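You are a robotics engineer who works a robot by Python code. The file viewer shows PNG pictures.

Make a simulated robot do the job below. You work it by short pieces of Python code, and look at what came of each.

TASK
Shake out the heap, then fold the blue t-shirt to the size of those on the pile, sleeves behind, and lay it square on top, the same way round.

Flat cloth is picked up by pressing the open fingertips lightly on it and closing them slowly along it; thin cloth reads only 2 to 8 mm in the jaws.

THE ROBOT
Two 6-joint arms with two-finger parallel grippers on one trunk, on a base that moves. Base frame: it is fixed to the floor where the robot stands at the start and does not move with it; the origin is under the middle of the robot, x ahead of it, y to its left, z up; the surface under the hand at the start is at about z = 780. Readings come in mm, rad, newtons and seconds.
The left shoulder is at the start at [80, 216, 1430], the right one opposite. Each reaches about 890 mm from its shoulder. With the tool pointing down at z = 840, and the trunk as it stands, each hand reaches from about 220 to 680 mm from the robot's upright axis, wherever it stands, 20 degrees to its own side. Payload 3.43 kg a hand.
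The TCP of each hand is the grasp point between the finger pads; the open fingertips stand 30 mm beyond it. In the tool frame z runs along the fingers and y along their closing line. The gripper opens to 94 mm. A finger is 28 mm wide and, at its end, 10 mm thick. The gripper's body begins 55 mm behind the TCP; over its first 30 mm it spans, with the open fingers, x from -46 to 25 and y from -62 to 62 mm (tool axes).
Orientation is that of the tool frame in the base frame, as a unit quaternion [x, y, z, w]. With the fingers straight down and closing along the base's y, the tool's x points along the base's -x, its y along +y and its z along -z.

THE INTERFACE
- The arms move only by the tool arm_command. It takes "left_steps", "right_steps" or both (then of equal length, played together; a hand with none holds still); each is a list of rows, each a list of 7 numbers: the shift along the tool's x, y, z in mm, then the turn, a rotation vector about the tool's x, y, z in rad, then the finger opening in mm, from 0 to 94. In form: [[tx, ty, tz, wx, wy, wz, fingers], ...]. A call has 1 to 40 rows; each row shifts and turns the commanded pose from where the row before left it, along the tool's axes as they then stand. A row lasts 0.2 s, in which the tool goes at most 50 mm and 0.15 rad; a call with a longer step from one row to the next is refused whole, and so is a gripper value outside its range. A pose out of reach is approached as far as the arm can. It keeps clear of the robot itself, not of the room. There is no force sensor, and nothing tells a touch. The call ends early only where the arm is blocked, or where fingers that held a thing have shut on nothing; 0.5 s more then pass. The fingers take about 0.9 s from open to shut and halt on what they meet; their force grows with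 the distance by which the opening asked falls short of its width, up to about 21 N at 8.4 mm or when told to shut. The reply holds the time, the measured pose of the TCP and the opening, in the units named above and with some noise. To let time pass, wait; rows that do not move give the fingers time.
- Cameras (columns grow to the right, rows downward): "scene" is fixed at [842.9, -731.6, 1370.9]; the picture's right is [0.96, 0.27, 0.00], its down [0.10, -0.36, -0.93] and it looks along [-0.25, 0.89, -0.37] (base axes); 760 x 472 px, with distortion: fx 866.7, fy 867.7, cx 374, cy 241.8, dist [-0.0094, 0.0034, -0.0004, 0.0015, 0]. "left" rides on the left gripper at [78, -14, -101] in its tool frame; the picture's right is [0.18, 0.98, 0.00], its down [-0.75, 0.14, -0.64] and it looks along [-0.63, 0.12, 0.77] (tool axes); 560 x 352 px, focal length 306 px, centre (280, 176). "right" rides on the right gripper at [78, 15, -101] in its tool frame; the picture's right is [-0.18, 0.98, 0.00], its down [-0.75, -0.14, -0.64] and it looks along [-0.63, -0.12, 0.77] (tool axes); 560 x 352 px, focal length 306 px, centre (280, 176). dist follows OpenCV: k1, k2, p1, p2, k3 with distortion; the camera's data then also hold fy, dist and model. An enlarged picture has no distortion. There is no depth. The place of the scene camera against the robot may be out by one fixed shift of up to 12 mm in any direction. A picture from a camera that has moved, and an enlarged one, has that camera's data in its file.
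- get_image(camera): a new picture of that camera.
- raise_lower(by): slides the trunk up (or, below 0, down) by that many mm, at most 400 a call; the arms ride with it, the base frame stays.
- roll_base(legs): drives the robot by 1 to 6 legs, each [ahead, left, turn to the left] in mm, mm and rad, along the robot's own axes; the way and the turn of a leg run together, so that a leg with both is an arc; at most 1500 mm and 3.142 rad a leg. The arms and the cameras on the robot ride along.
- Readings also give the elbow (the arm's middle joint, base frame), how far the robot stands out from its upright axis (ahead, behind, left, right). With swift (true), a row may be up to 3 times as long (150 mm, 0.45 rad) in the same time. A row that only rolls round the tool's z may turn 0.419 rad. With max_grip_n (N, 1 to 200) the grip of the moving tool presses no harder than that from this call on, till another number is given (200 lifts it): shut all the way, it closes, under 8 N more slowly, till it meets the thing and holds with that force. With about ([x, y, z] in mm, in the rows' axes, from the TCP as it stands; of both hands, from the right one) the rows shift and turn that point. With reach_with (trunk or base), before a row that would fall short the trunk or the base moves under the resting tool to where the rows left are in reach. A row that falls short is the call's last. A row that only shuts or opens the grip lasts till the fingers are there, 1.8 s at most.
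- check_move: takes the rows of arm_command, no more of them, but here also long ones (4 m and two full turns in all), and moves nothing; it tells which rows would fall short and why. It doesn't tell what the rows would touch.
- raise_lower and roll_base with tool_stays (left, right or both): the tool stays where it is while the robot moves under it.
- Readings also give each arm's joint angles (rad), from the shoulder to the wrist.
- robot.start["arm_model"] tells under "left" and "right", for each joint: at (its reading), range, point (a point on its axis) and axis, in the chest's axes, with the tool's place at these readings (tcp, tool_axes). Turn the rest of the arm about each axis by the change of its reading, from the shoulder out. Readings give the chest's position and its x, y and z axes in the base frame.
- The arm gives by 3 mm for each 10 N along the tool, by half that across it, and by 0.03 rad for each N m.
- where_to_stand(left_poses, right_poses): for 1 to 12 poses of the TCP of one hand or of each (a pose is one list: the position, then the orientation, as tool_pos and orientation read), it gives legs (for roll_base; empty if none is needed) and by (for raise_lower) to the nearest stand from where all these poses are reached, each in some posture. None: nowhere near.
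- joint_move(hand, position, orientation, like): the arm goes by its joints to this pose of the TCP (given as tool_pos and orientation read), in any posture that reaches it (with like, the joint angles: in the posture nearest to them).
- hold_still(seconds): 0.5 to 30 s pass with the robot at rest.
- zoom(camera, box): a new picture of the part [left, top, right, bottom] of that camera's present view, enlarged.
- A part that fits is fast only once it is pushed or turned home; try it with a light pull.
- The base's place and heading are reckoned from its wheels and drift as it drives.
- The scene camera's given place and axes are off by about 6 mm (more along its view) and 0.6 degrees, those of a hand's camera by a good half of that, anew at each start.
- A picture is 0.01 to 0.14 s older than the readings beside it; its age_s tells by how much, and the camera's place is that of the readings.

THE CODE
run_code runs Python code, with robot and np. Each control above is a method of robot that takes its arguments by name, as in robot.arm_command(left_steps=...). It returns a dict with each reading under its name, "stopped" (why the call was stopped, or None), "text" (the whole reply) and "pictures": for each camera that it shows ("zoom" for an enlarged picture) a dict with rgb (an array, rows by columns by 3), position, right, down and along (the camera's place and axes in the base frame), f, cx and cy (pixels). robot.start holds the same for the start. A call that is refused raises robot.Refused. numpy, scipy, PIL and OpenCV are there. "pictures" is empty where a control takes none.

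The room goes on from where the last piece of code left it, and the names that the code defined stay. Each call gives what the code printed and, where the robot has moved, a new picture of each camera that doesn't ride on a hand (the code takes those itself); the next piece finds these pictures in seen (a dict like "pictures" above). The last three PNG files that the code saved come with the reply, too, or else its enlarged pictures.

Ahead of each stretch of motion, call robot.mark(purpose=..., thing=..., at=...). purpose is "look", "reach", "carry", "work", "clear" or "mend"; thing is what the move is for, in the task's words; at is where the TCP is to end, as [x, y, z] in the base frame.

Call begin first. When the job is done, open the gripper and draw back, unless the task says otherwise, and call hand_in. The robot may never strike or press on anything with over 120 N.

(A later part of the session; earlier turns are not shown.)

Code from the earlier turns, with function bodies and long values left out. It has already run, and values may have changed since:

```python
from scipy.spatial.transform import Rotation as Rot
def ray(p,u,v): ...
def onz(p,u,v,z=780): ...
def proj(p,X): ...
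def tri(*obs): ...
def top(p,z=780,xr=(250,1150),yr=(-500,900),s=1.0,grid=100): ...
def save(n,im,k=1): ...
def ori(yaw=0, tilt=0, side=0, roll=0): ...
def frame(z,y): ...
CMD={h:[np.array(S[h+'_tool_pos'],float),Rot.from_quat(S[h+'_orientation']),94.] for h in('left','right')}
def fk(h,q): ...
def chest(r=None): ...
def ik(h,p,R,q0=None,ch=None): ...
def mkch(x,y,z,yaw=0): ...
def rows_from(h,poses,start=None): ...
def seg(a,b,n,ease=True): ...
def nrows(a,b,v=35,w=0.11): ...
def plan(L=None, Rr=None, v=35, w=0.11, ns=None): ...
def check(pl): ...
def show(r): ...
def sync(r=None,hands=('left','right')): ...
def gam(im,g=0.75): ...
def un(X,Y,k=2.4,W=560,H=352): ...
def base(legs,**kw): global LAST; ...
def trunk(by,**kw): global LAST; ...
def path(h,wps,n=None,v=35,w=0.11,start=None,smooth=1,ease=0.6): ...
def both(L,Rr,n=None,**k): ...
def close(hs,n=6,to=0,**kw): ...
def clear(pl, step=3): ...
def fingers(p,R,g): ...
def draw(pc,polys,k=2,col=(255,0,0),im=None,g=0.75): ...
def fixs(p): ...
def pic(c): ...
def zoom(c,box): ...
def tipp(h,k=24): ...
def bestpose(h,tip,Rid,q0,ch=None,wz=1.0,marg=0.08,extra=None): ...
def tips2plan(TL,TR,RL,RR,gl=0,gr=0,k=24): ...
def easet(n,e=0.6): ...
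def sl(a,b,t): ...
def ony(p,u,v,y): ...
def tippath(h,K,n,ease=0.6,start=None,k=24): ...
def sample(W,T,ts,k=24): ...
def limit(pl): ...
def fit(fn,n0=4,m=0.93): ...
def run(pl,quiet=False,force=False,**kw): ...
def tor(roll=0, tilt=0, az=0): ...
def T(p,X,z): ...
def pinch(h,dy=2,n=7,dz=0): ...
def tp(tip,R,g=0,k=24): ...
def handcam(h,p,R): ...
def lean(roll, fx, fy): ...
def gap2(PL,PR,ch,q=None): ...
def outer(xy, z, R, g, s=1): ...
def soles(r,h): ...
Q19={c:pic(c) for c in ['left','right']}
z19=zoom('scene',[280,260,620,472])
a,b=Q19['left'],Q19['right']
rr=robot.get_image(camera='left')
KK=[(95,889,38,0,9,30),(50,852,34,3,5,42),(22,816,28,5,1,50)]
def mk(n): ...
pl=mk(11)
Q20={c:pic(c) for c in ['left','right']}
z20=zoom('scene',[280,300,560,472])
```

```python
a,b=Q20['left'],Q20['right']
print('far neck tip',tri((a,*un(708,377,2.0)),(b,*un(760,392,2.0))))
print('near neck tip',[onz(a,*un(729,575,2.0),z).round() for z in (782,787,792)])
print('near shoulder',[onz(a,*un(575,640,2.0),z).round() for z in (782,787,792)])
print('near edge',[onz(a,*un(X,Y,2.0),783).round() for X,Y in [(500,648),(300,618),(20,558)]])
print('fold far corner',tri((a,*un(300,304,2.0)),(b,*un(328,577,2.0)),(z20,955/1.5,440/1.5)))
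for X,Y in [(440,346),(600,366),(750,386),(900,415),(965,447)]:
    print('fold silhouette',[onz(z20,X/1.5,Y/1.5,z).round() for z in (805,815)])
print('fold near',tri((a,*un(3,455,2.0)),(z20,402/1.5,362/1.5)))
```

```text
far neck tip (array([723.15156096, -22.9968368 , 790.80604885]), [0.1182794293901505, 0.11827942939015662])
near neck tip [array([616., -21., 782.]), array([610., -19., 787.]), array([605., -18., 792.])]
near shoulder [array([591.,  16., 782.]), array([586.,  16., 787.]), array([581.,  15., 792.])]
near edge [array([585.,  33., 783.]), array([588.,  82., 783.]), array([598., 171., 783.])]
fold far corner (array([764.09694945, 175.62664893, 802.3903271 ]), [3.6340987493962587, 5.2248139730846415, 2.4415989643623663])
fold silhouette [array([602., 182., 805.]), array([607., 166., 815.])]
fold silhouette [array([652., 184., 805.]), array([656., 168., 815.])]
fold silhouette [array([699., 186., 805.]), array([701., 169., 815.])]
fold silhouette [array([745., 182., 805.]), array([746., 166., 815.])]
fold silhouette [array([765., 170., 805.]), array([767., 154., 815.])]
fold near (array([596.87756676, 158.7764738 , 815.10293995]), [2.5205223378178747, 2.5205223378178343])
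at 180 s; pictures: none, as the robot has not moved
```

```python
pL,RL,_=CMD['left'];pR,RR,_=CMD['right']
zL=RL.apply([0,0,1]);zR=RR.apply([0,0,1])
L=[[pL+[0,-2,1.5],RL,16],[pL+[0,-5,3],RL,24],[pL+[0,-7,5],RL,26]]
Rr=[[pR+[0,-1,2],RR,16],[pR+[0,-2,4],RR,22],[pR+[0,-3,5],RR,24]]
for d in (8,20,35,46):
    L.append([pL+np.array([0,-7-0.1*d,5])-zL*d,RL,26+d*0.2]);Rr.append([pR+np.array([0,-3,5])-zR*d*1.1,RR,24+d*0.2])
pl={'left':L,'right':Rr};clear(pl,1);check(pl)
robot.mark(purpose='clear',thing='hem of the blue t-shirt',at=list(map(float,pl['right'][-1][0].round())))
r=run(pl)
Q21={c:pic(c) for c in ['left','right']}
save('qr',gam(Q21['right']['rgb'],0.65)[::-1,::-1].copy(),2.0)
save('ql',gam(Q21['left']['rgb'],0.7)[::-1,::-1].copy(),2.0)
```

```text
gap 28 (at 2) xmax 794 ymax 305 zmin(body) 815 ikerr 0.0 0.0 [-0.94  0.02  0.    2.11 -0.47 -1.87  0.7 ] [ 0.05  0.25  0.    1.58  0.9  -1.77  0.2 ]
7 rows; every row is in reach
t 186.0 stopped: None
left [581.8, 4.7, 888.0] err [0.4 0.7 0.2] 0.004 grip 36.2 q [-0.942, 0.023, 0.0, 2.115, -0.468, -1.873, 0.696]
right [734.2, -42.3, 864.7] err [-0.2  0.4 -0.1] 0.004 grip 33.7 q [0.054, 0.255, 0.0, 1.583, 0.895, -1.768, 0.194]
base [209.3, 39.0, -0.002] chest [209.6, 41.8, 1290.4]
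at 186 s; pictures: scene, qr.png, ql.png
```

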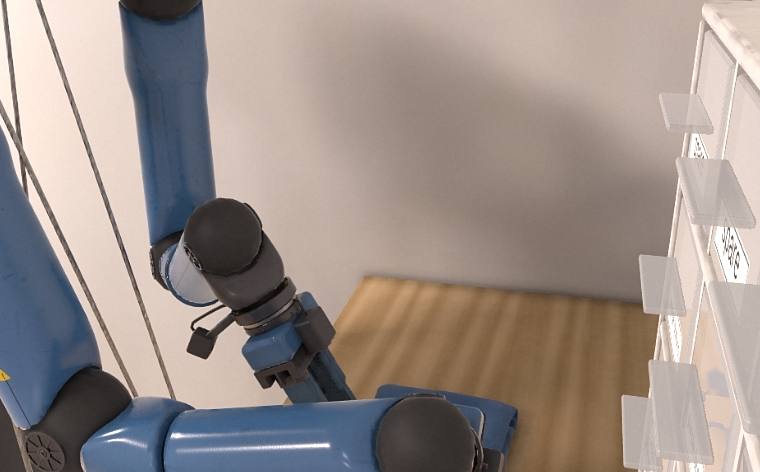

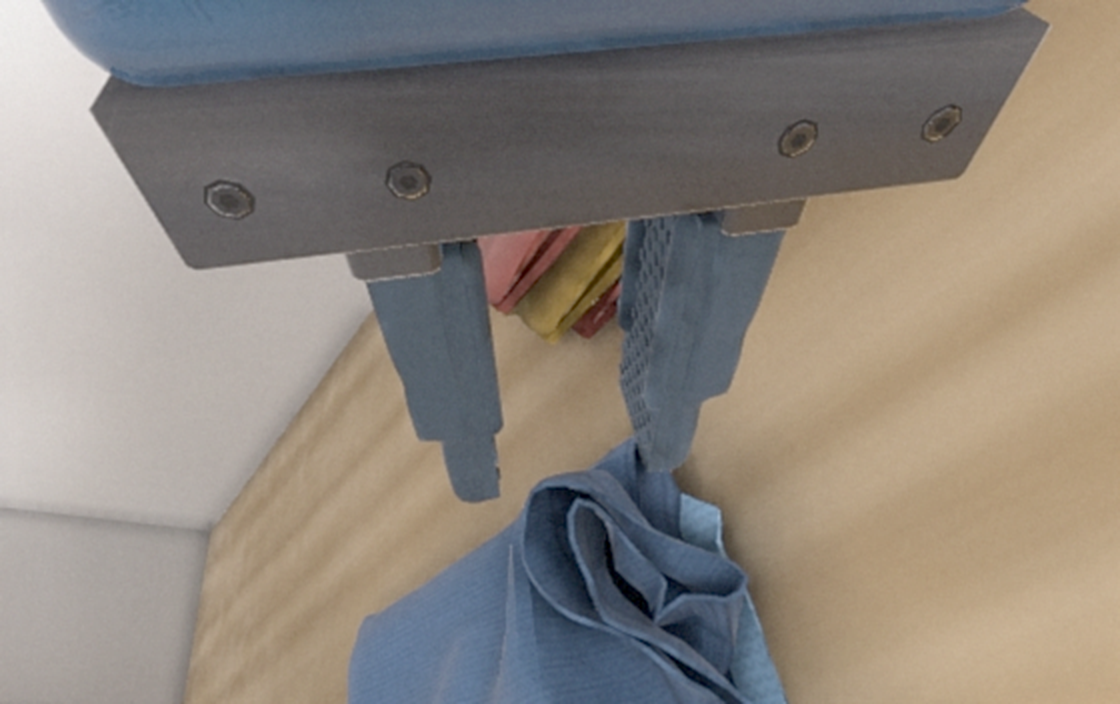

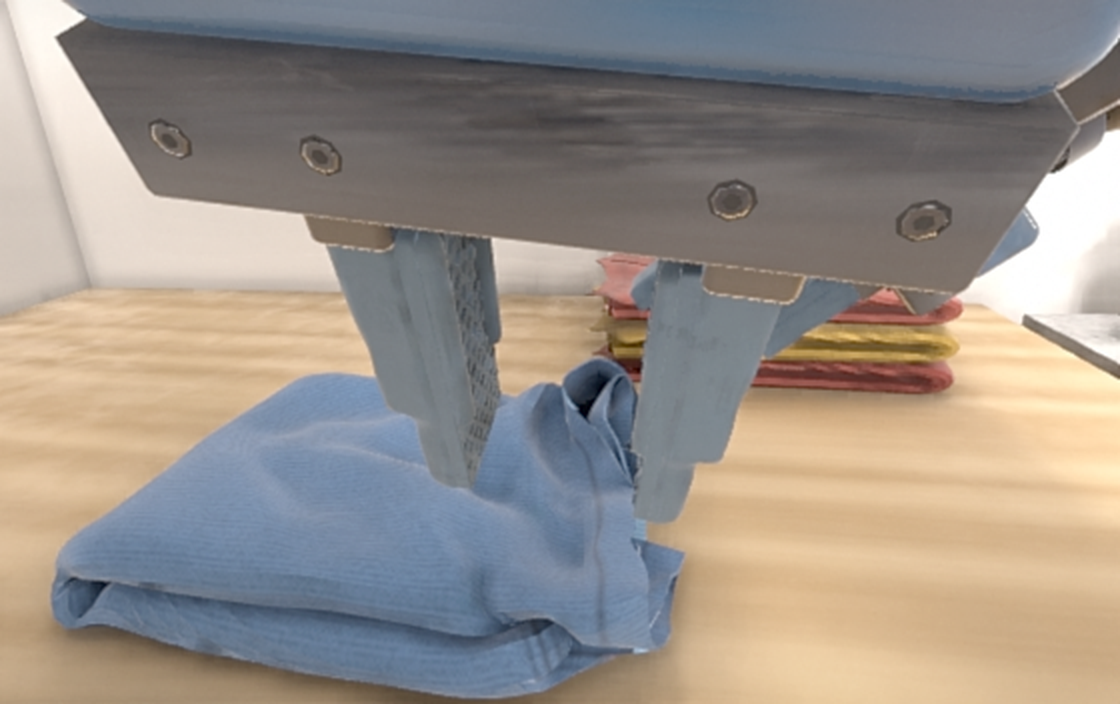

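```python
zr=zoom('right',[130,0,350,138]);save('zr',gam(zr['rgb'],0.55)[::-1,::-1].copy(),2.2)
zl=zoom('left',[170,0,470,188]);save('zl',gam(zl['rgb'],0.6)[::-1,::-1].copy(),2.2)
a,b=Q21['left'],Q21['right']
print('top of far loop',tri((a,*un(598,358,2.0)),(b,*un(562,476,2.0))))
print('front layer hump',tri((a,*un(545,384,2.0)),(b,*un(545,585,2.0))))
print(zl['rgb'].shape,zr['rgb'].shape)
```

```text
top of far loop (array([746.75059819,   9.44173187, 821.29844576]), [3.773584589087624, 3.7735845890876822])
front layer hump (array([722.72097576,  32.24303628, 816.44245372]), [4.246135451661222, 4.246135451661237])
(352, 560, 3) (352, 560, 3)
at 186 s; pictures: zr.png, zl.png
```

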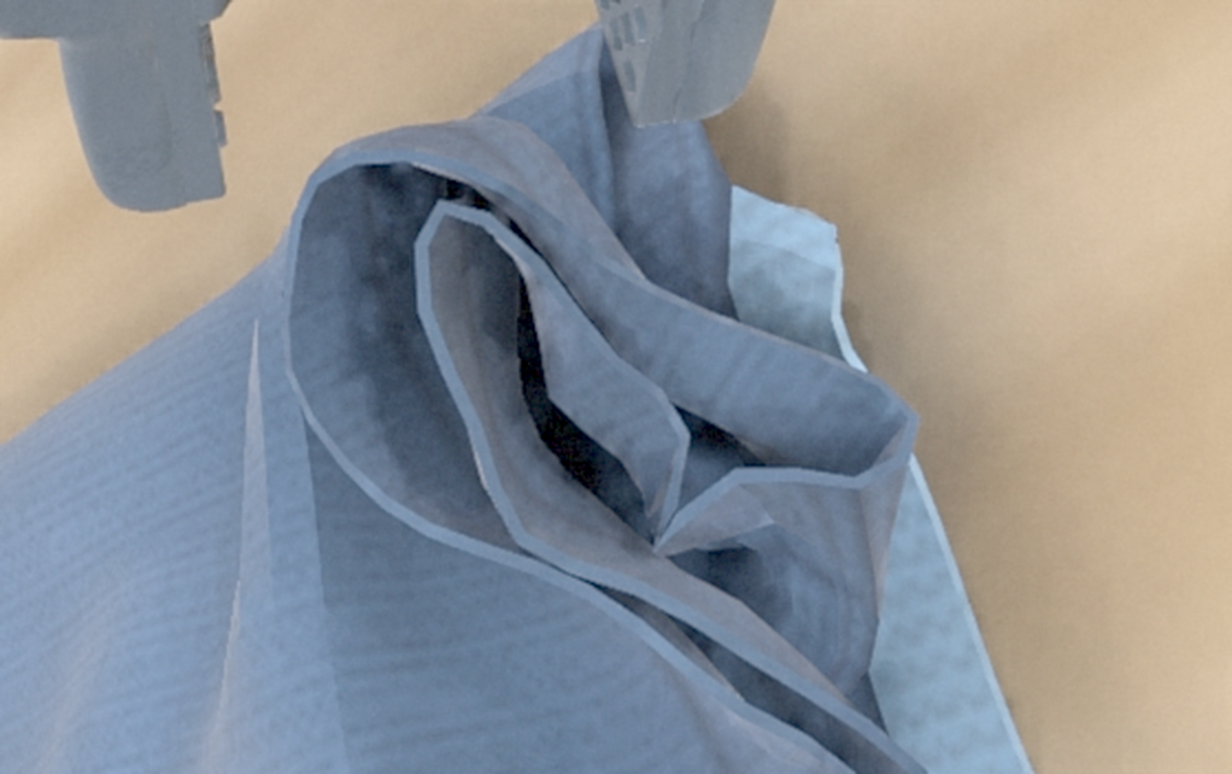

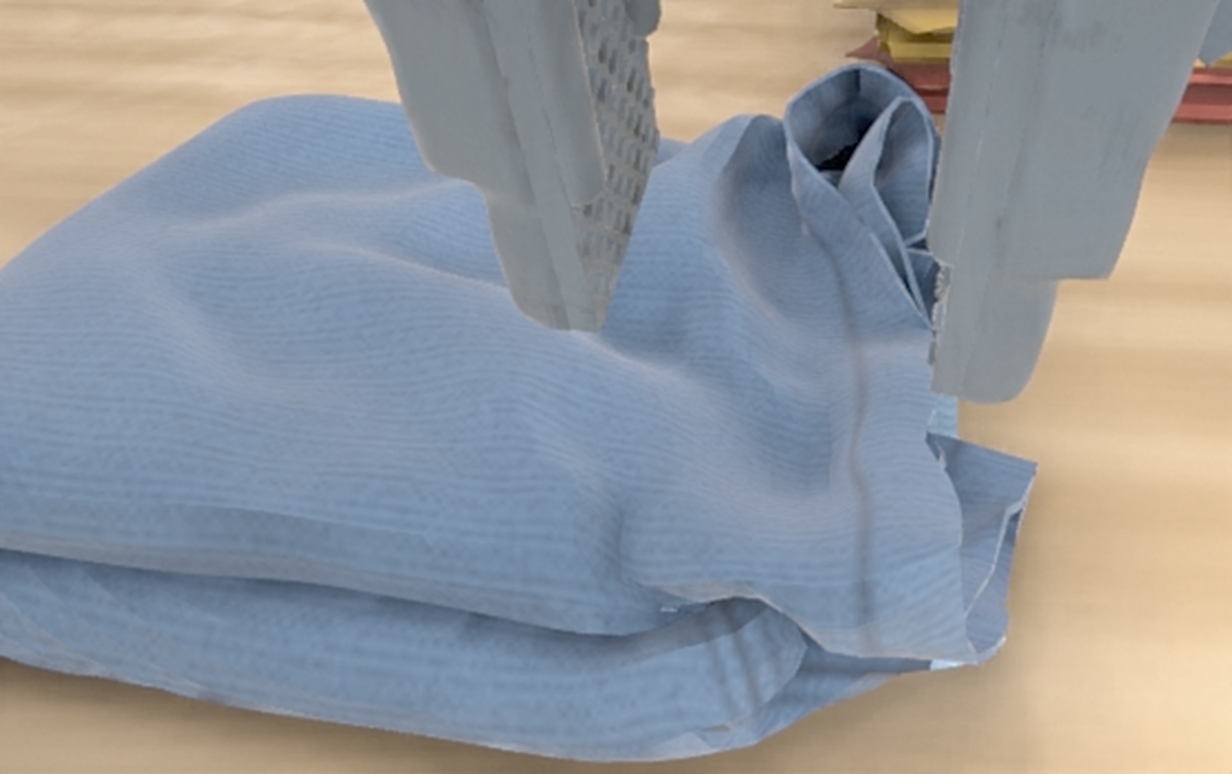

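```python
q0={'left':[0,0,0,2,0,-1.7,-2.6],'right':[0,0,0,2,0,-1.7,0]}
def G(nm,l,r_,ch): print('%-10s'%nm,gap2(tp(l[0],lean(*l[1]),l[2],30),tp(r_[0],lean(*r_[1]),r_[2],30),ch,q0))
for zc in (1350,1380):
  ch=mkch(209.6,41.8,zc);print(zc)
  G('R pinch',([738,150,880],(-180,10,-5),44),([610,12,784],(-4,0,3),44),ch)
  G('L pinch',([738,12,784],(-183,0,3),44),([610,12,795],(-4,15,25),0),ch)
  G('lift',([738,10,900],(-183,18,0),0),([610,10,900],(-4,30,22),0),ch)
  G('lift2',([745,0,1000],(-182,35,-5),0),([617,0,1000],(-2,48,12),0),ch)
  G('mid',([850,-100,1035],(-180,36,-12),0),([722,-100,1035],(0,48,5),0),ch)
  G('hang',([977,-185,1030],(-177,36,-22),0),([849,-192,1030],(3,45,0),0),ch)
  G('half',([973,-80,960],(-177,30,-30),0),([845,-87,960],(3,38,-8),0),ch)
  G('end',([968,-5,850],(-177,24,-40),0),([840,-12,850],(3,30,-15),0),ch)
```

```text
1350
R pinch    gap   78 ymax  305 xmax  822 zmin  852 err 0.0 0.0 wd 481 493 [-0.21  0.22  0.    1.8   0.05 -1.84 -2.91] [-0.5   0.03  0.    1.75  0.05 -1.75  0.58]
L pinch    gap   54 ymax  305 xmax  848 zmin  838 err 0.0 0.0 wd 615 446 [-0.52  0.48  0.    1.13 -0.05 -1.63 -2.67] [-0.32 -0.22  0.    1.94  0.33 -1.34  0.38]
lift       gap   18 ymax  305 xmax  802 zmin  939 err 0.0 0.0 wd 504 349 [-0.58  0.32  0.    1.71 -0.17 -1.76 -2.67] [-0.45 -0.31  0.    2.3   0.11 -1.34  0.53]
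lift2      gap  -13 ymax  305 xmax  762 zmin  946 err 0.0 0.0 wd 430 283 [-0.64  0.28  0.    2.   -0.28 -1.72 -2.66] [-0.7  -0.31  0.    2.52 -0.35 -1.41  0.65]
mid        gap    8 ymax  305 xmax  865 zmin  938 err 0.0 0.0 wd 542 308 [-0.63  0.62  0.    1.53 -0.19 -1.52 -2.56] [-0.21 -0.05  0.    2.43 -0.08 -1.54  0.18]
hang       gap   33 ymax  305 xmax  994 zmin  963 err 0.0 0.0 wd 676 423 [-0.58  1.11  0.    0.53 -0.02 -0.9  -2.5 ] [ 0.05  0.27  0.    2.03  0.03 -1.52 -0.09]
half       gap   34 ymax  305 xmax 1008 zmin  964 err 0.0 0.0 wd 652 475 [-0.38  0.84  0.    0.84  0.32 -1.01 -2.79] [-0.28  0.28  0.    1.83 -0.3  -1.49  0.15]
end        gap    9 ymax  305 xmax 1021 zmin  861 err 39.1 0.0 wd 661 574 [-0.23  0.73  0.    0.74  0.6  -0.93 -3.  ] [-0.47  0.38  0.    1.37 -0.47 -1.39  0.42]
1380
R pinch    gap   78 ymax  305 xmax  822 zmin  852 err 0.0 0.0 wd 497 514 [-0.21  0.2   0.    1.74  0.05 -1.75 -2.92] [-0.5   0.02  0.    1.66  0.05 -1.66  0.57]
L pinch    gap   54 ymax  305 xmax  848 zmin  838 err 0.0 0.0 wd 631 470 [-0.52  0.49  0.    1.01 -0.05 -1.53 -2.67] [-0.32 -0.22  0.    1.85  0.34 -1.25  0.35]
lift       gap   26 ymax  305 xmax  802 zmin  939 err 0.0 0.0 wd 518 372 [-0.58  0.29  0.    1.64 -0.17 -1.67 -2.65] [-0.45 -0.34  0.    2.22  0.12 -1.24  0.52]
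lift2      gap   -5 ymax  305 xmax  762 zmin  980 err 0.0 0.0 wd 442 304 [-0.64  0.23  0.    1.96 -0.28 -1.63 -2.64] [-0.7  -0.36  0.    2.45 -0.36 -1.3   0.69]
mid        gap   13 ymax  305 xmax  865 zmin  968 err 0.0 0.0 wd 550 325 [-0.63  0.58  0.    1.5  -0.19 -1.44 -2.55] [-0.21 -0.11  0.    2.38 -0.08 -1.43  0.19]
hang       gap   33 ymax  305 xmax  994 zmin  987 err 0.0 0.0 wd 683 435 [-0.58  1.16  0.    0.32 -0.03 -0.74 -2.5 ] [ 0.05  0.23  0.    1.99  0.03 -1.43 -0.09]
half       gap   34 ymax  305 xmax 1008 zmin  980 err 0.0 0.0 wd 662 489 [-0.38  0.85  0.    0.73  0.35 -0.91 -2.83] [-0.28  0.25  0.    1.77 -0.3  -1.41  0.18]
end        gap    4 ymax  305 xmax 1021 zmin  861 err 51.3 0.0 wd 665 591 [-0.25  0.72  0.    0.69  0.58 -0.86 -3.  ] [-0.47  0.38  0.    1.28 -0.48 -1.31  0.46]
at 186 s; pictures: none, as the robot has not moved
```

```python
def lean2(roll,fx,fy,yaw=0):
    # jaws' plane keeps the line between the two grips (az = yaw); fx tips the fingers along that line, fy across it
    return Rot.from_euler('z',yaw,degrees=True)*Rot.from_euler('x',fy,degrees=True)*Rot.from_euler('y',-fx,degrees=True)*ori(roll=roll)
print(lean2(0,20,0).apply([0,0,1]).round(2),lean2(0,0,20).apply([0,0,1]).round(2))
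robot.mark(purpose='reach',thing='collar end of the folded blue t-shirt',at=[610,12,815])
r=trunk(70)
Q22={c:pic(c) for c in ['left','right']}
save('qr',gam(Q22['right']['rgb'],0.65)[::-1,::-1].copy(),2.0)
save('ql',gam(Q22['left']['rgb'],0.7)[::-1,::-1].copy(),2.0)
def mk(n):
    t=easet(n,0.4)
    WL=tippath('left',[tp([645,105,915],lean(-55,20,0),40,30),tp([715,150,895],lean(-120,12,-5),44,30),tp([745,140,885],lean(-180,8,-8),46,30)],0,k=30)
    WR=tippath('right',[tp([715,-35,905],lean(-2,4,42),38,30),tp([640,-10,870],lean(-4,6,18),46,30),tp([612,8,845],lean(-4,3,4),50,30)],0,k=30)
    return {'left':sample(WL,[0,0.31,0.67,1],t,k=30),'right':sample(WR,[0,0.25,0.68,1],t,k=30)}
pl=fit(mk,m=0.97);clear(pl,1);check(pl)
```

```text
[ 0.34  0.   -0.94] [ 0.    0.34 -0.94]
t 187.4 stopped: None
left [581.4, 5.2, 957.7] err [0. 0. 0.] 0.0 grip 36.2 q [-0.942, 0.021, 0.0, 2.115, -0.468, -1.873, 0.696]
right [734.3, -42.7, 933.9] err [0. 0. 0.] 0.0 grip 33.7 q [0.056, 0.255, 0.0, 1.58, 0.895, -1.768, 0.192]
base [209.2, 39.0, -0.002] chest [209.6, 41.8, 1360.3]
gap 64 (at 0) xmax 835 ymax 305 zmin(body) 912 ikerr 0.0 0.0 [-0.19  0.25  0.    1.74  0.11 -1.83 -2.91] [-0.49  0.02  0.    1.92  0.04 -1.86  0.57]
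27 rows; every row is in reach
at 187 s; pictures: scene, qr.png, ql.png
```

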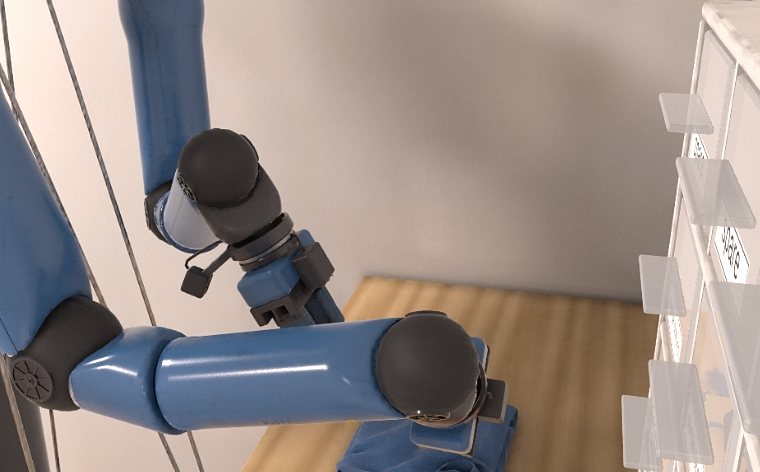

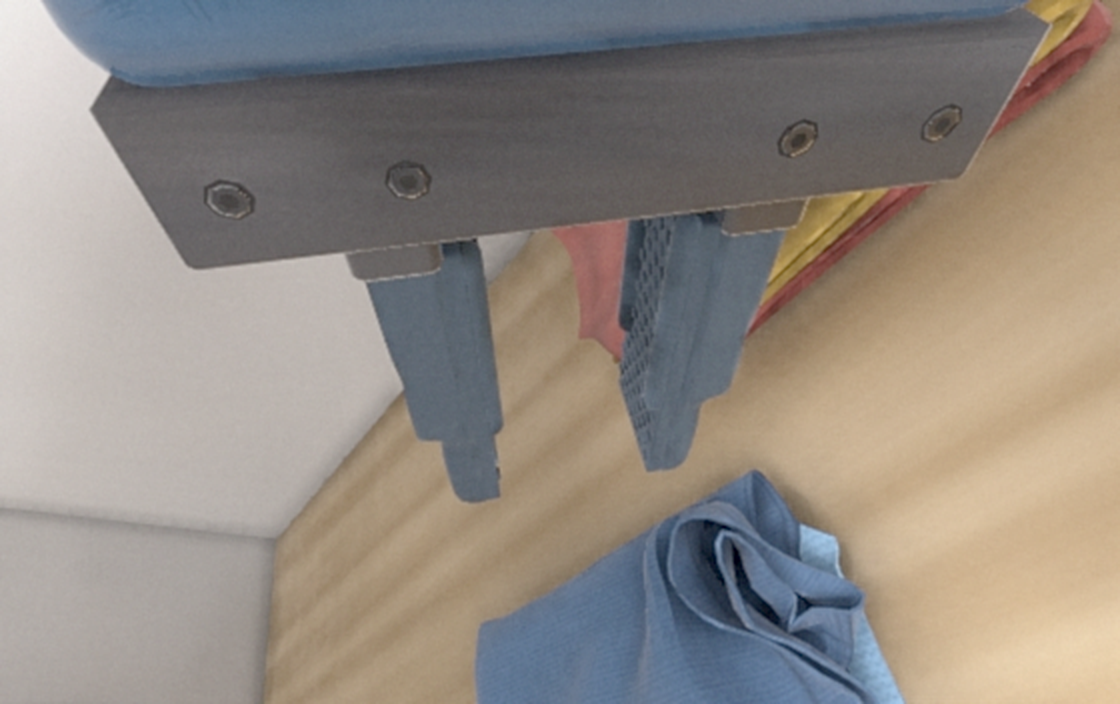

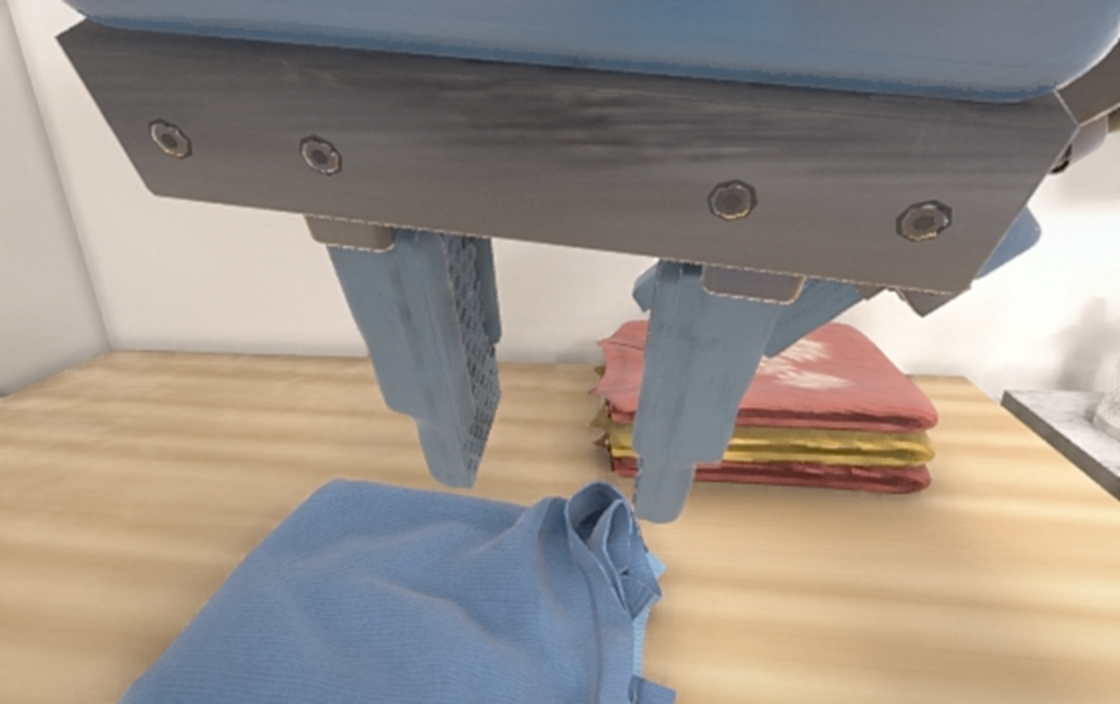

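```python
robot.mark(purpose='reach',thing='collar end of the folded blue t-shirt',at=list(map(float,pl['right'][-1][0].round())))
r=run(pl)
Q23={c:pic(c) for c in ['left','right']}
save('qr',gam(Q23['right']['rgb'],0.65)[::-1,::-1].copy(),2.4)
save('ql',gam(Q23['left']['rgb'],0.7)[::-1,::-1].copy(),2.4)
im=np.hstack([gam(top(Q23['left'],800,(560,800),(-50,220),2.3,20),0.7),gam(top(Q23['right'],800,(560,800),(-50,220),2.3,20),0.7)])
save('t',im)
```

```text
t 193.3 stopped: None
left [739.9, 144.1, 914.3] err [-0.9 -0.1 -0.1] 0.005 grip 45.2 q [-0.194, 0.248, 0.0, 1.749, 0.117, -1.827, -2.904]
right [610.2, 6.4, 876.0] err [-0.2  0.5  1.1] 0.004 grip 48.8 q [-0.494, 0.019, 0.0, 1.927, 0.038, -1.869, 0.574]
base [209.3, 39.0, -0.002] chest [209.7, 42.1, 1360.3]
at 193 s; pictures: scene, qr.png, ql.png, t.png
```

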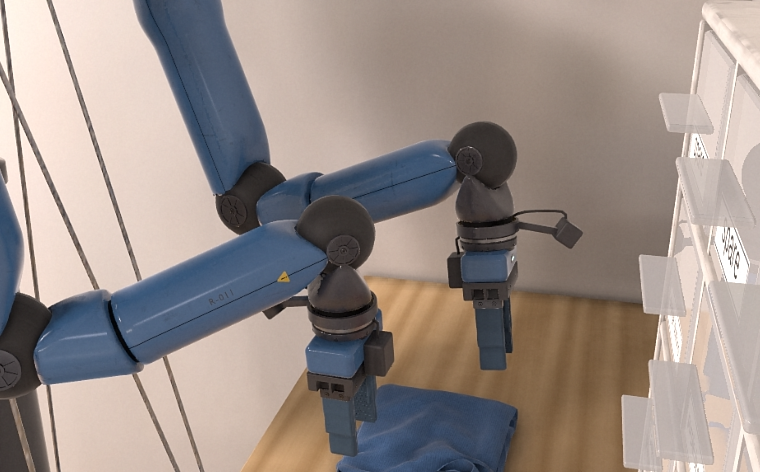

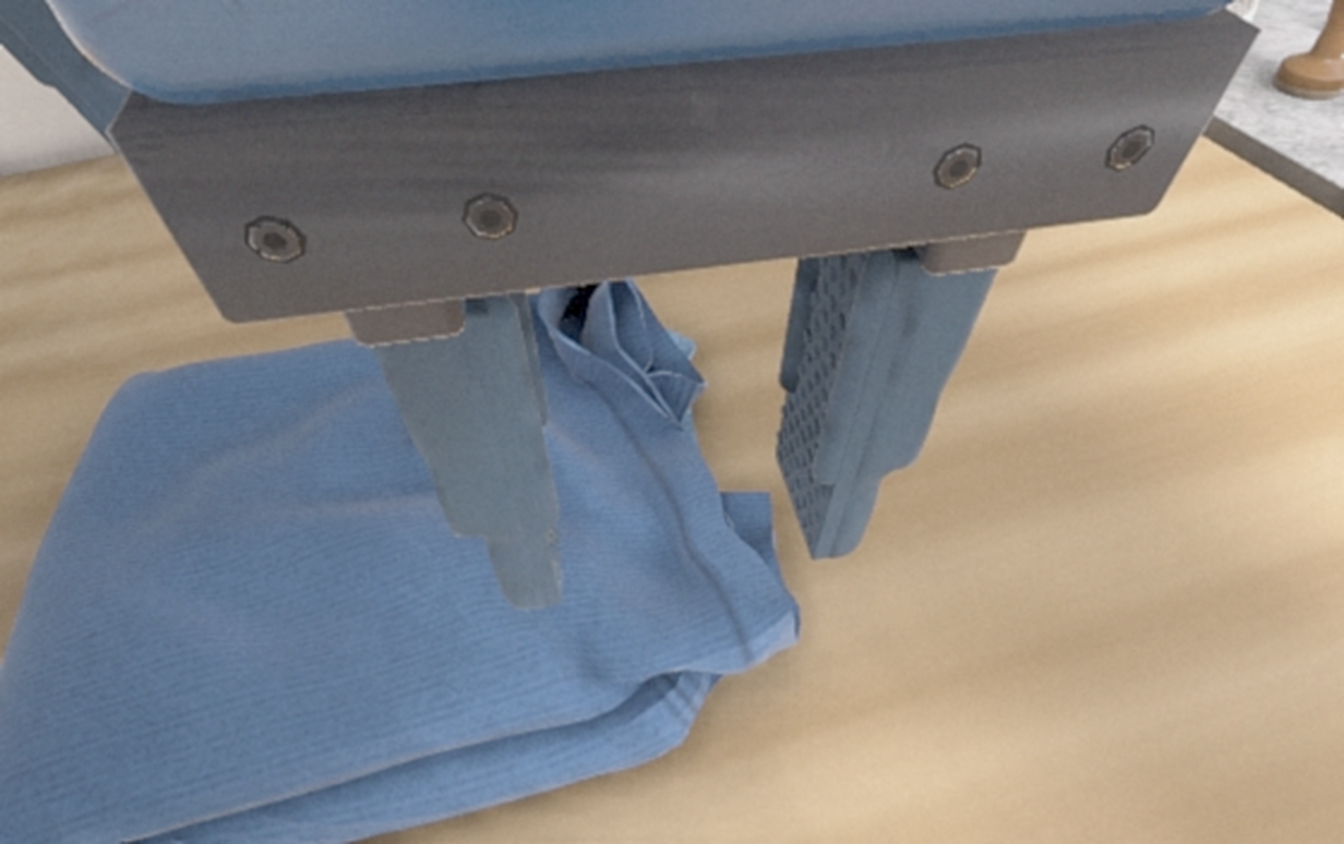

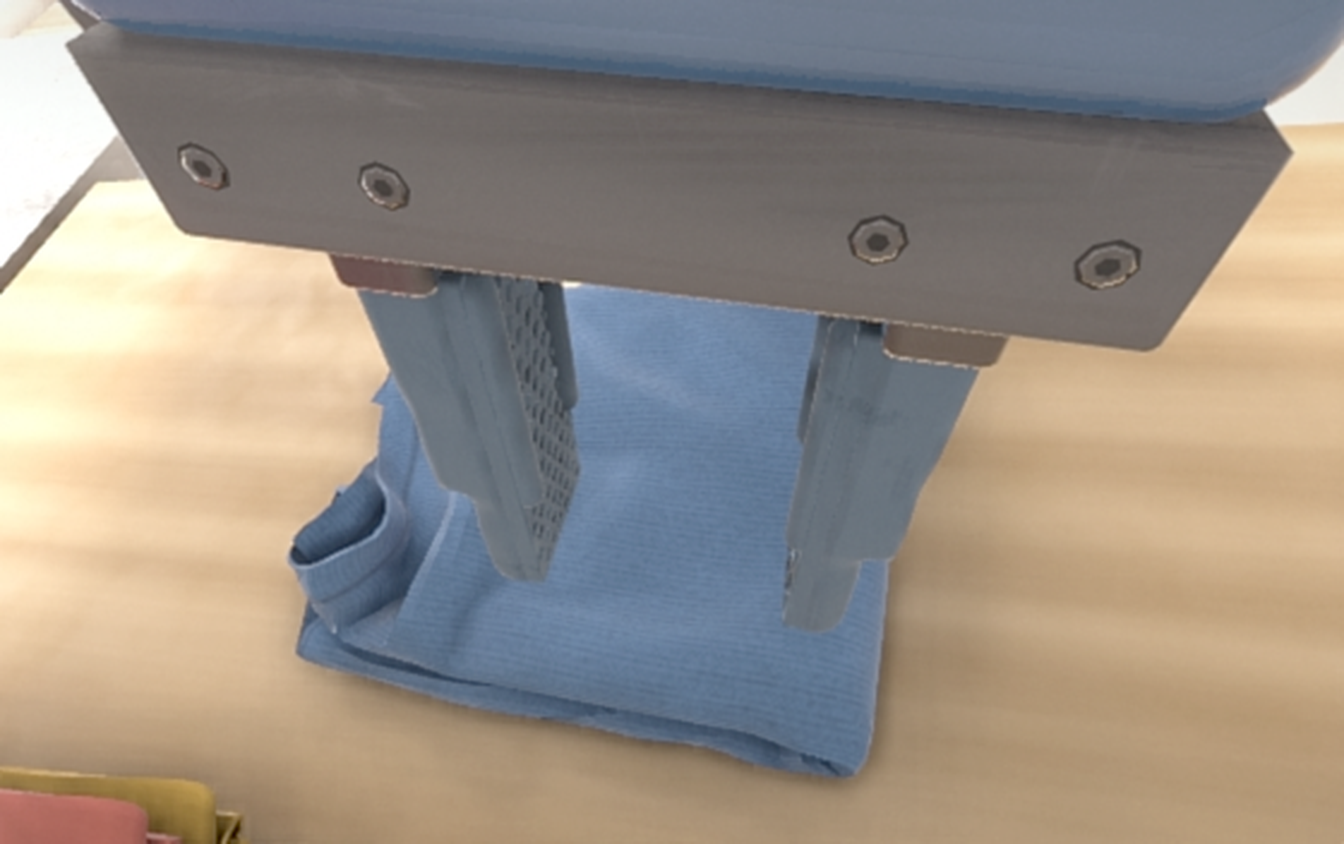

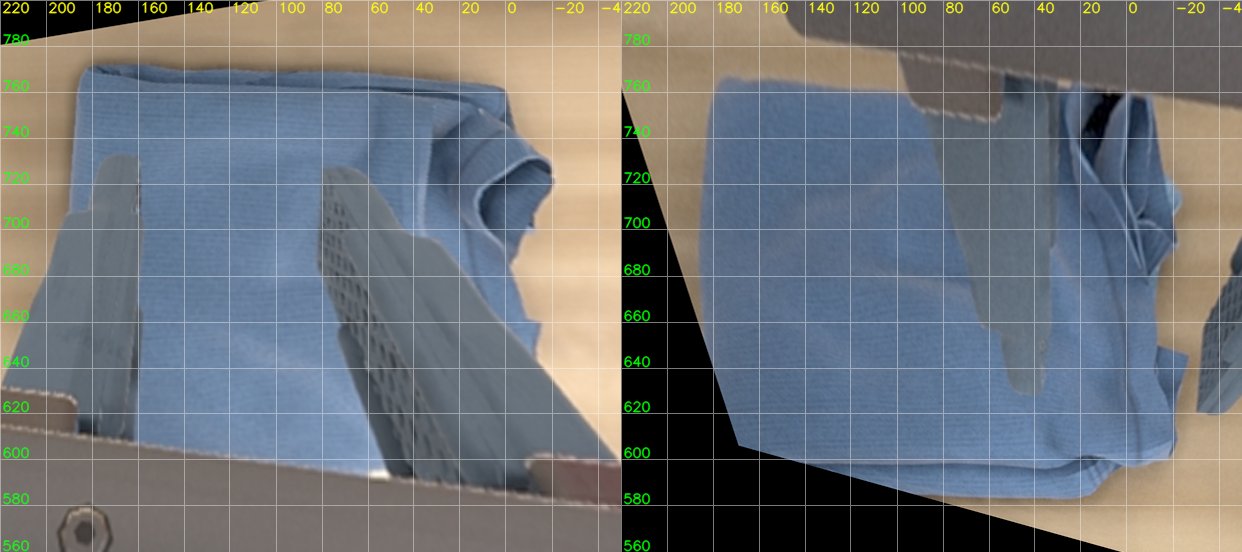

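```python
R=lean2(0,1,4.5,yaw=-3)
pl={'right':path('right',[outer((613,-8),818,R,42,-1),outer((613,-8),783.5,R,42,-1)],n=7,ease=0.8)};clear(pl,2)
robot.mark(purpose='reach',thing='collar end of the folded blue t-shirt',at=list(map(float,pl['right'][-1][0].round())))
r=run(pl);soles(r,'right')
zr=zoom('right',[150,0,410,170]);save('zr',gam(zr['rgb'],0.55)[::-1,::-1].copy(),2.2)
save('ql',gam(pic('left')['rgb'],0.7)[::-1,::-1].copy(),2.0)
```

```text
gap 74 (at 0) xmax 835 ymax 305 zmin(body) 852 ikerr 0.0 0.0 [-0.2   0.25  0.    1.74  0.11 -1.83 -2.91] [-0.49  0.02  0.    1.74  0.06 -1.7   0.55]
t 195.5 stopped: None
left [739.8, 143.8, 914.0] err [-1.  -0.4 -0.4] 0.006 grip 45.2 q [-0.194, 0.248, 0.0, 1.747, 0.117, -1.826, -2.902]
right [613.3, 11.5, 818.1] err [-0.1  0.9  2.7] 0.002 grip 41.6 q [-0.49, 0.019, 0.0, 1.744, 0.058, -1.707, 0.552]
base [209.3, 39.0, -0.002] chest [209.3, 41.9, 1360.3]
right +y sole [615.3  38.5 790.1] -y sole [612.6 -10.9 786.3]
at 196 s; pictures: scene, zr.png, ql.png
```

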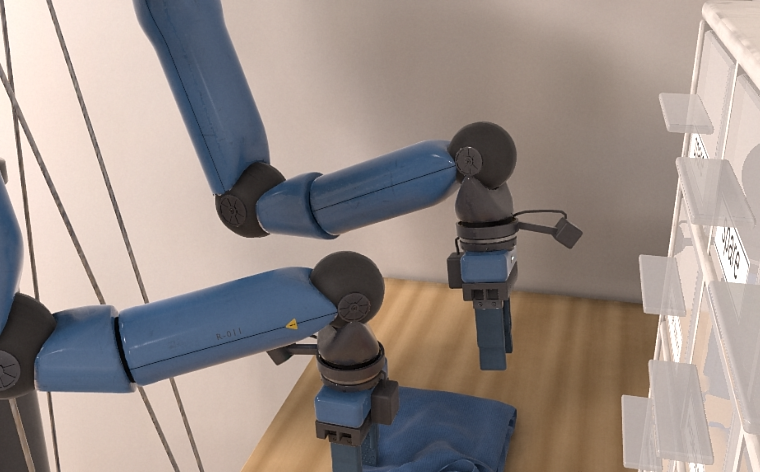

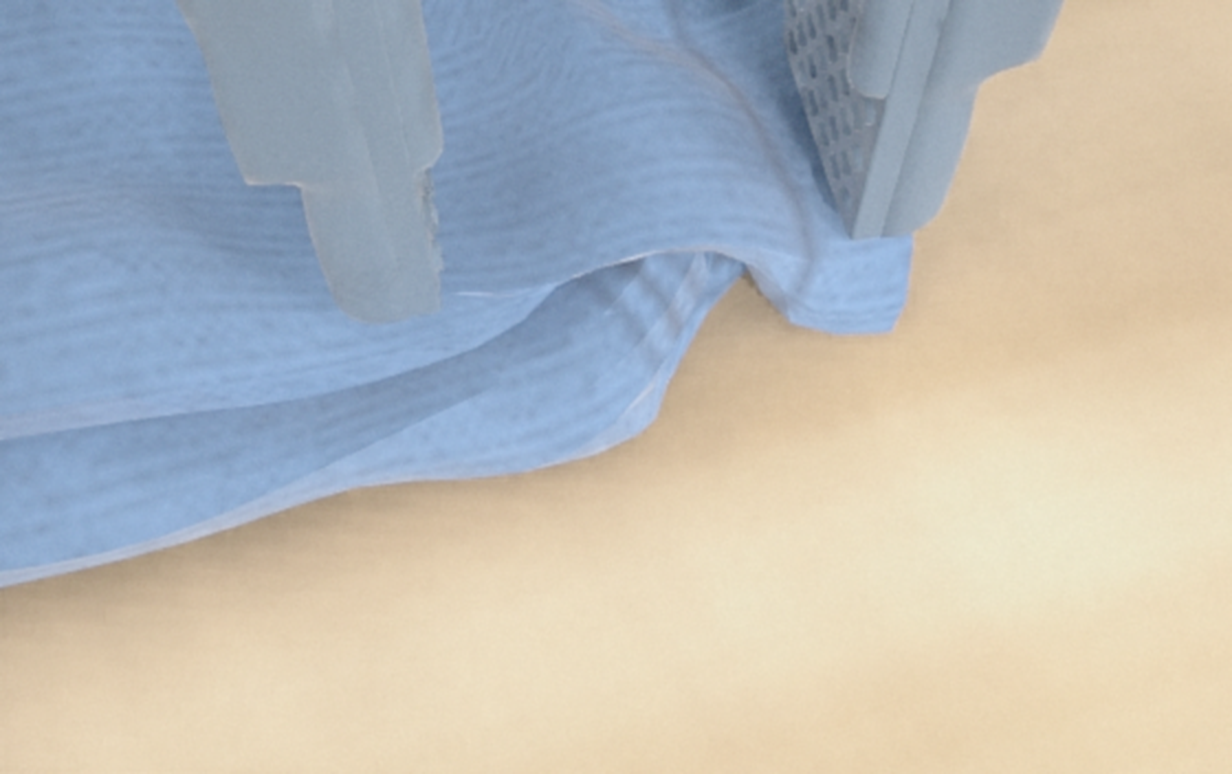

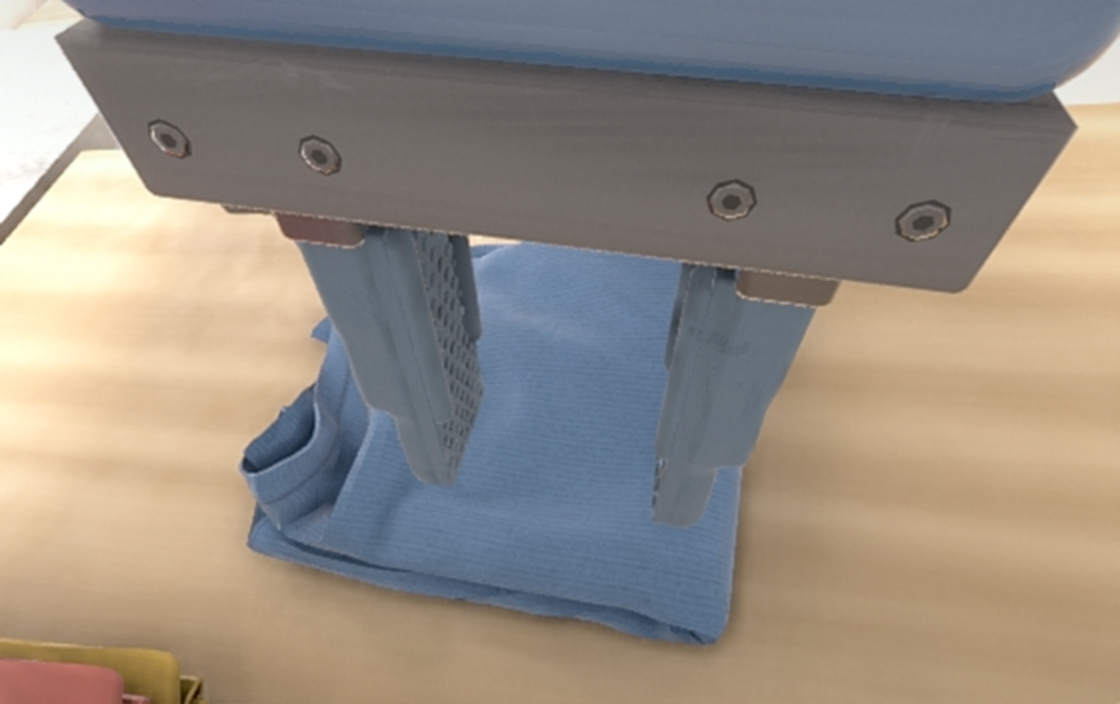

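```python
gs=np.linspace(40,0,10)[1:];ys=np.linspace(-8,23,10)[1:];fy=np.linspace(5,9,10)[1:]
P=[outer((613.5,y),783.5,lean2(0,1,f,yaw=-3),float(g),-1) for y,g,f in zip(ys,gs,fy)]
pl={'right':P+[P[-1]]};check(pl)
robot.mark(purpose='work',thing='pinch the collar end of the blue t-shirt',at=list(map(float,P[-1][0].round())))
r=run(pl);soles(r,'right')
zr=zoom('right',[150,0,410,170]);save('zr',gam(zr['rgb'],0.75)[::-1,::-1].copy(),2.2)
save('ql',gam(pic('left')['rgb'],0.7)[::-1,::-1].copy(),2.0)
```

```text
10 rows; every row is in reach
t 202.3 stopped: None
left [739.5, 143.6, 914.3] err [-1.3 -0.6 -0.1] 0.006 grip 45.2 q [-0.194, 0.248, 0.0, 1.747, 0.117, -1.826, -2.902]
right [612.8, 19.0, 817.6] err [0.1 0.7 3.7] 0.006 grip 8.3 q [-0.475, 0.005, 0.0, 1.749, 0.122, -1.663, 0.546]
base [209.3, 39.0, -0.002] chest [208.8, 41.6, 1360.4]
right +y sole [614.   31.6 789.2] -y sole [613.1  15.5 786.7]
at 202 s; pictures: scene, zr.png, ql.png
```

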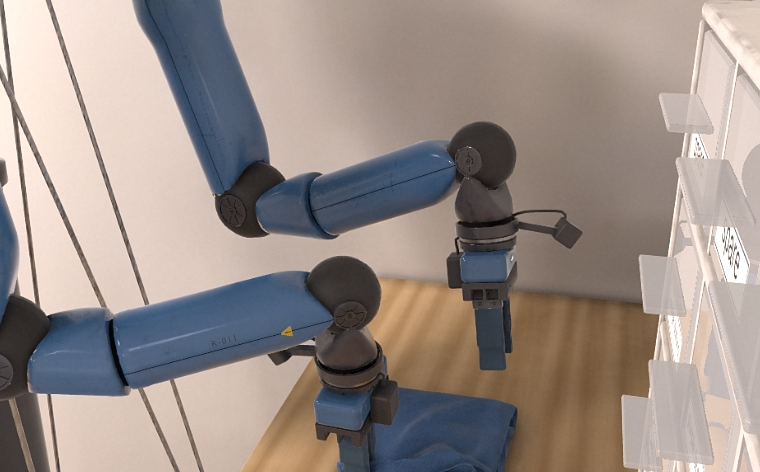

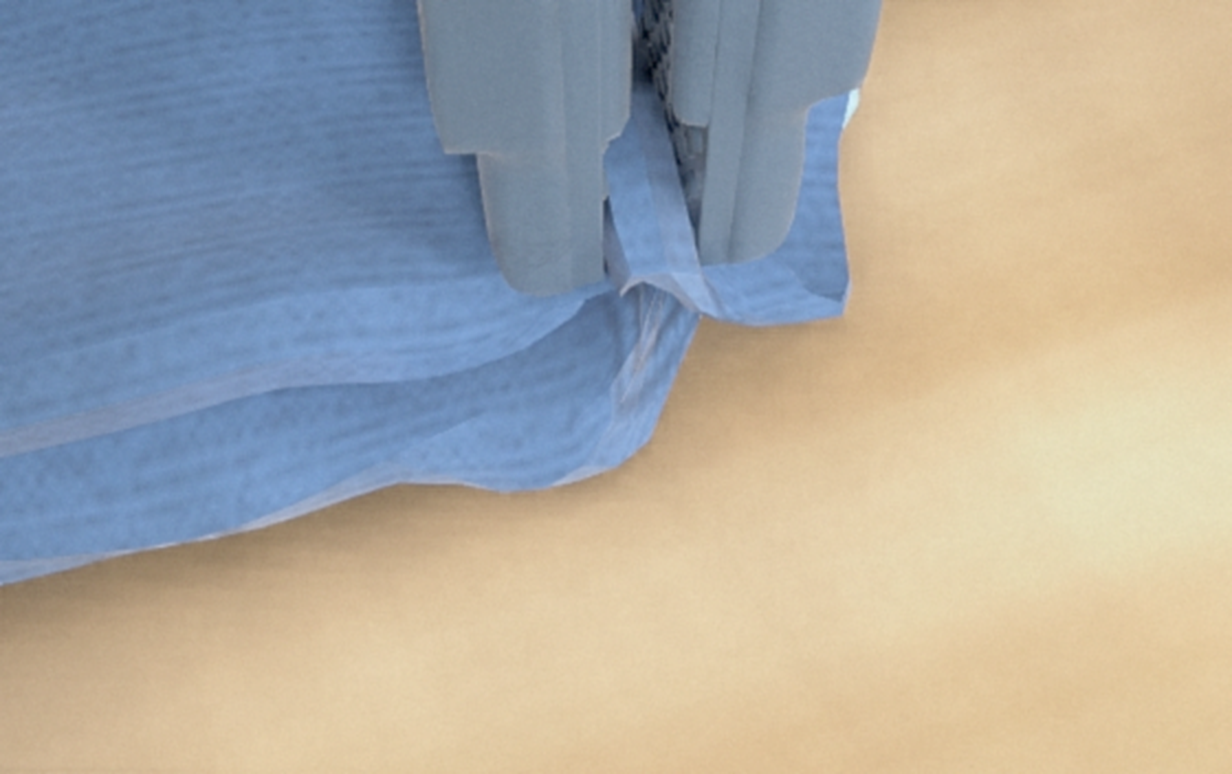

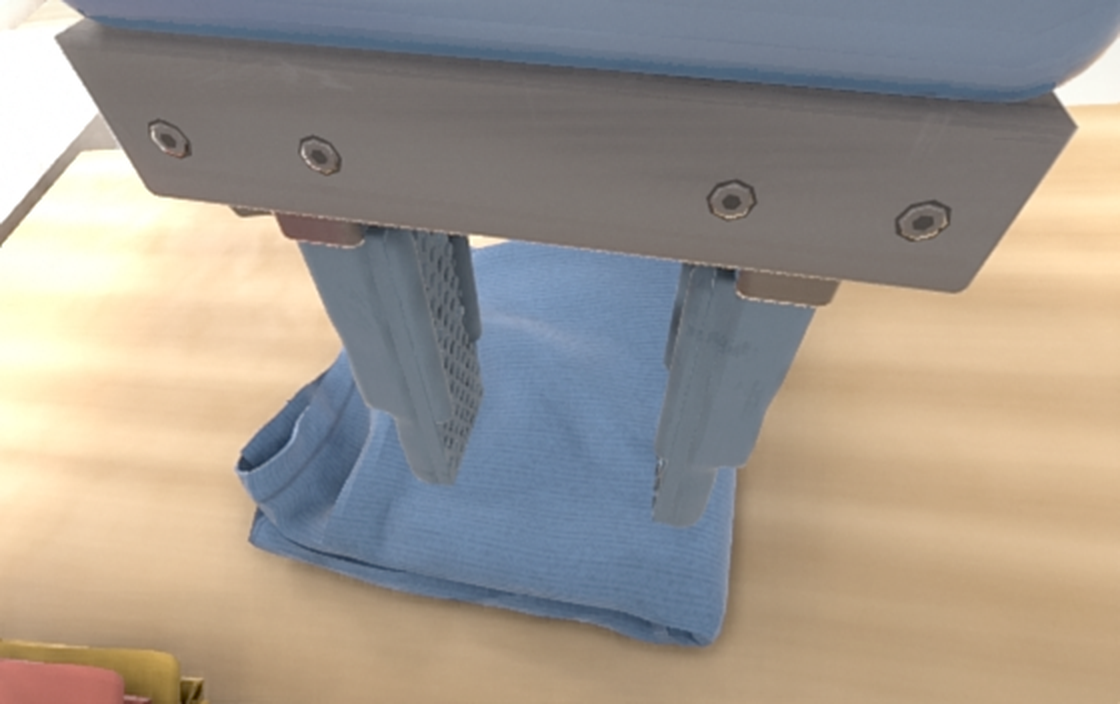

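```python
RRa=lean2(0,20,15,yaw=-3);RLa=lean2(-180,3,0,yaw=0)
ch=chest()
print(gap2(tp([735,15,784],lean2(-180,1,5),46,30),tp([613.5,23,797],RRa,0,30),ch,q0))
def mk(n):
    t=easet(n,0.6)
    WR=tippath('right',[tp([613.5,23,793],lean2(0,5,10,yaw=-3),0,30),tp([613.5,23,797],RRa,0,30),tp([613.5,23,797],RRa,0,30)],0,k=30)
    WL=tippath('left',[tp([740,50,868],lean2(-180,5,-3),48,30),tp([737,12,850],RLa,50,30)],0,k=30)
    return {'right':sample(WR,[0,0.15,0.7,1],t,k=30),'left':sample(WL,[0,0.68,1],t,k=30)}
pl=fit(mk,n0=7,m=0.8);clear(pl,1);check(pl)
robot.mark(purpose='reach',thing='collar end of the folded blue t-shirt',at=list(map(float,pl['left'][-1][0].round())))
r=run(pl)
Q24={c:pic(c) for c in ['left','right']}
save('qr',gam(Q24['right']['rgb'],0.7)[::-1,::-1].copy(),2.0)
zl24=zoom('left',[130,0,430,188]);save('zl',gam(zl24['rgb'],0.65)[::-1,::-1].copy(),2.2)
save('t',gam(top(Q24['left'],790,(660,800),(-50,110),6,10),0.65))
```

```text
gap   21 ymax  305 xmax  842 zmin  850 err 0.0 0.0 wd 618 450 [-0.53  0.47  0.    1.11 -0.08 -1.6  -2.61] [-0.54 -0.2   0.    1.93  0.01 -1.29  0.64]
gap 42 (at 6) xmax 839 ymax 305 zmin(body) 851 ikerr 0.0 0.0 [-0.51  0.42  0.    1.39 -0.03 -1.76 -2.63] [-0.54 -0.2   0.    1.93  0.01 -1.29  0.64]
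7 rows; every row is in reach
t 204.2 stopped: None
left [734.9, 10.9, 879.9] err [-0.5 -1.1 -0.1] 0.004 grip 48.2 q [-0.513, 0.419, 0.0, 1.395, -0.028, -1.765, -2.63]
right [601.9, 17.2, 825.4] err [-1.   0.9  1.2] 0.004 grip 6.5 q [-0.546, -0.206, 0.0, 1.936, 0.009, -1.3, 0.642]
base [209.3, 39.0, -0.002] chest [209.4, 41.6, 1360.3]
at 204 s; pictures: scene, qr.png, zl.png, t.png
```

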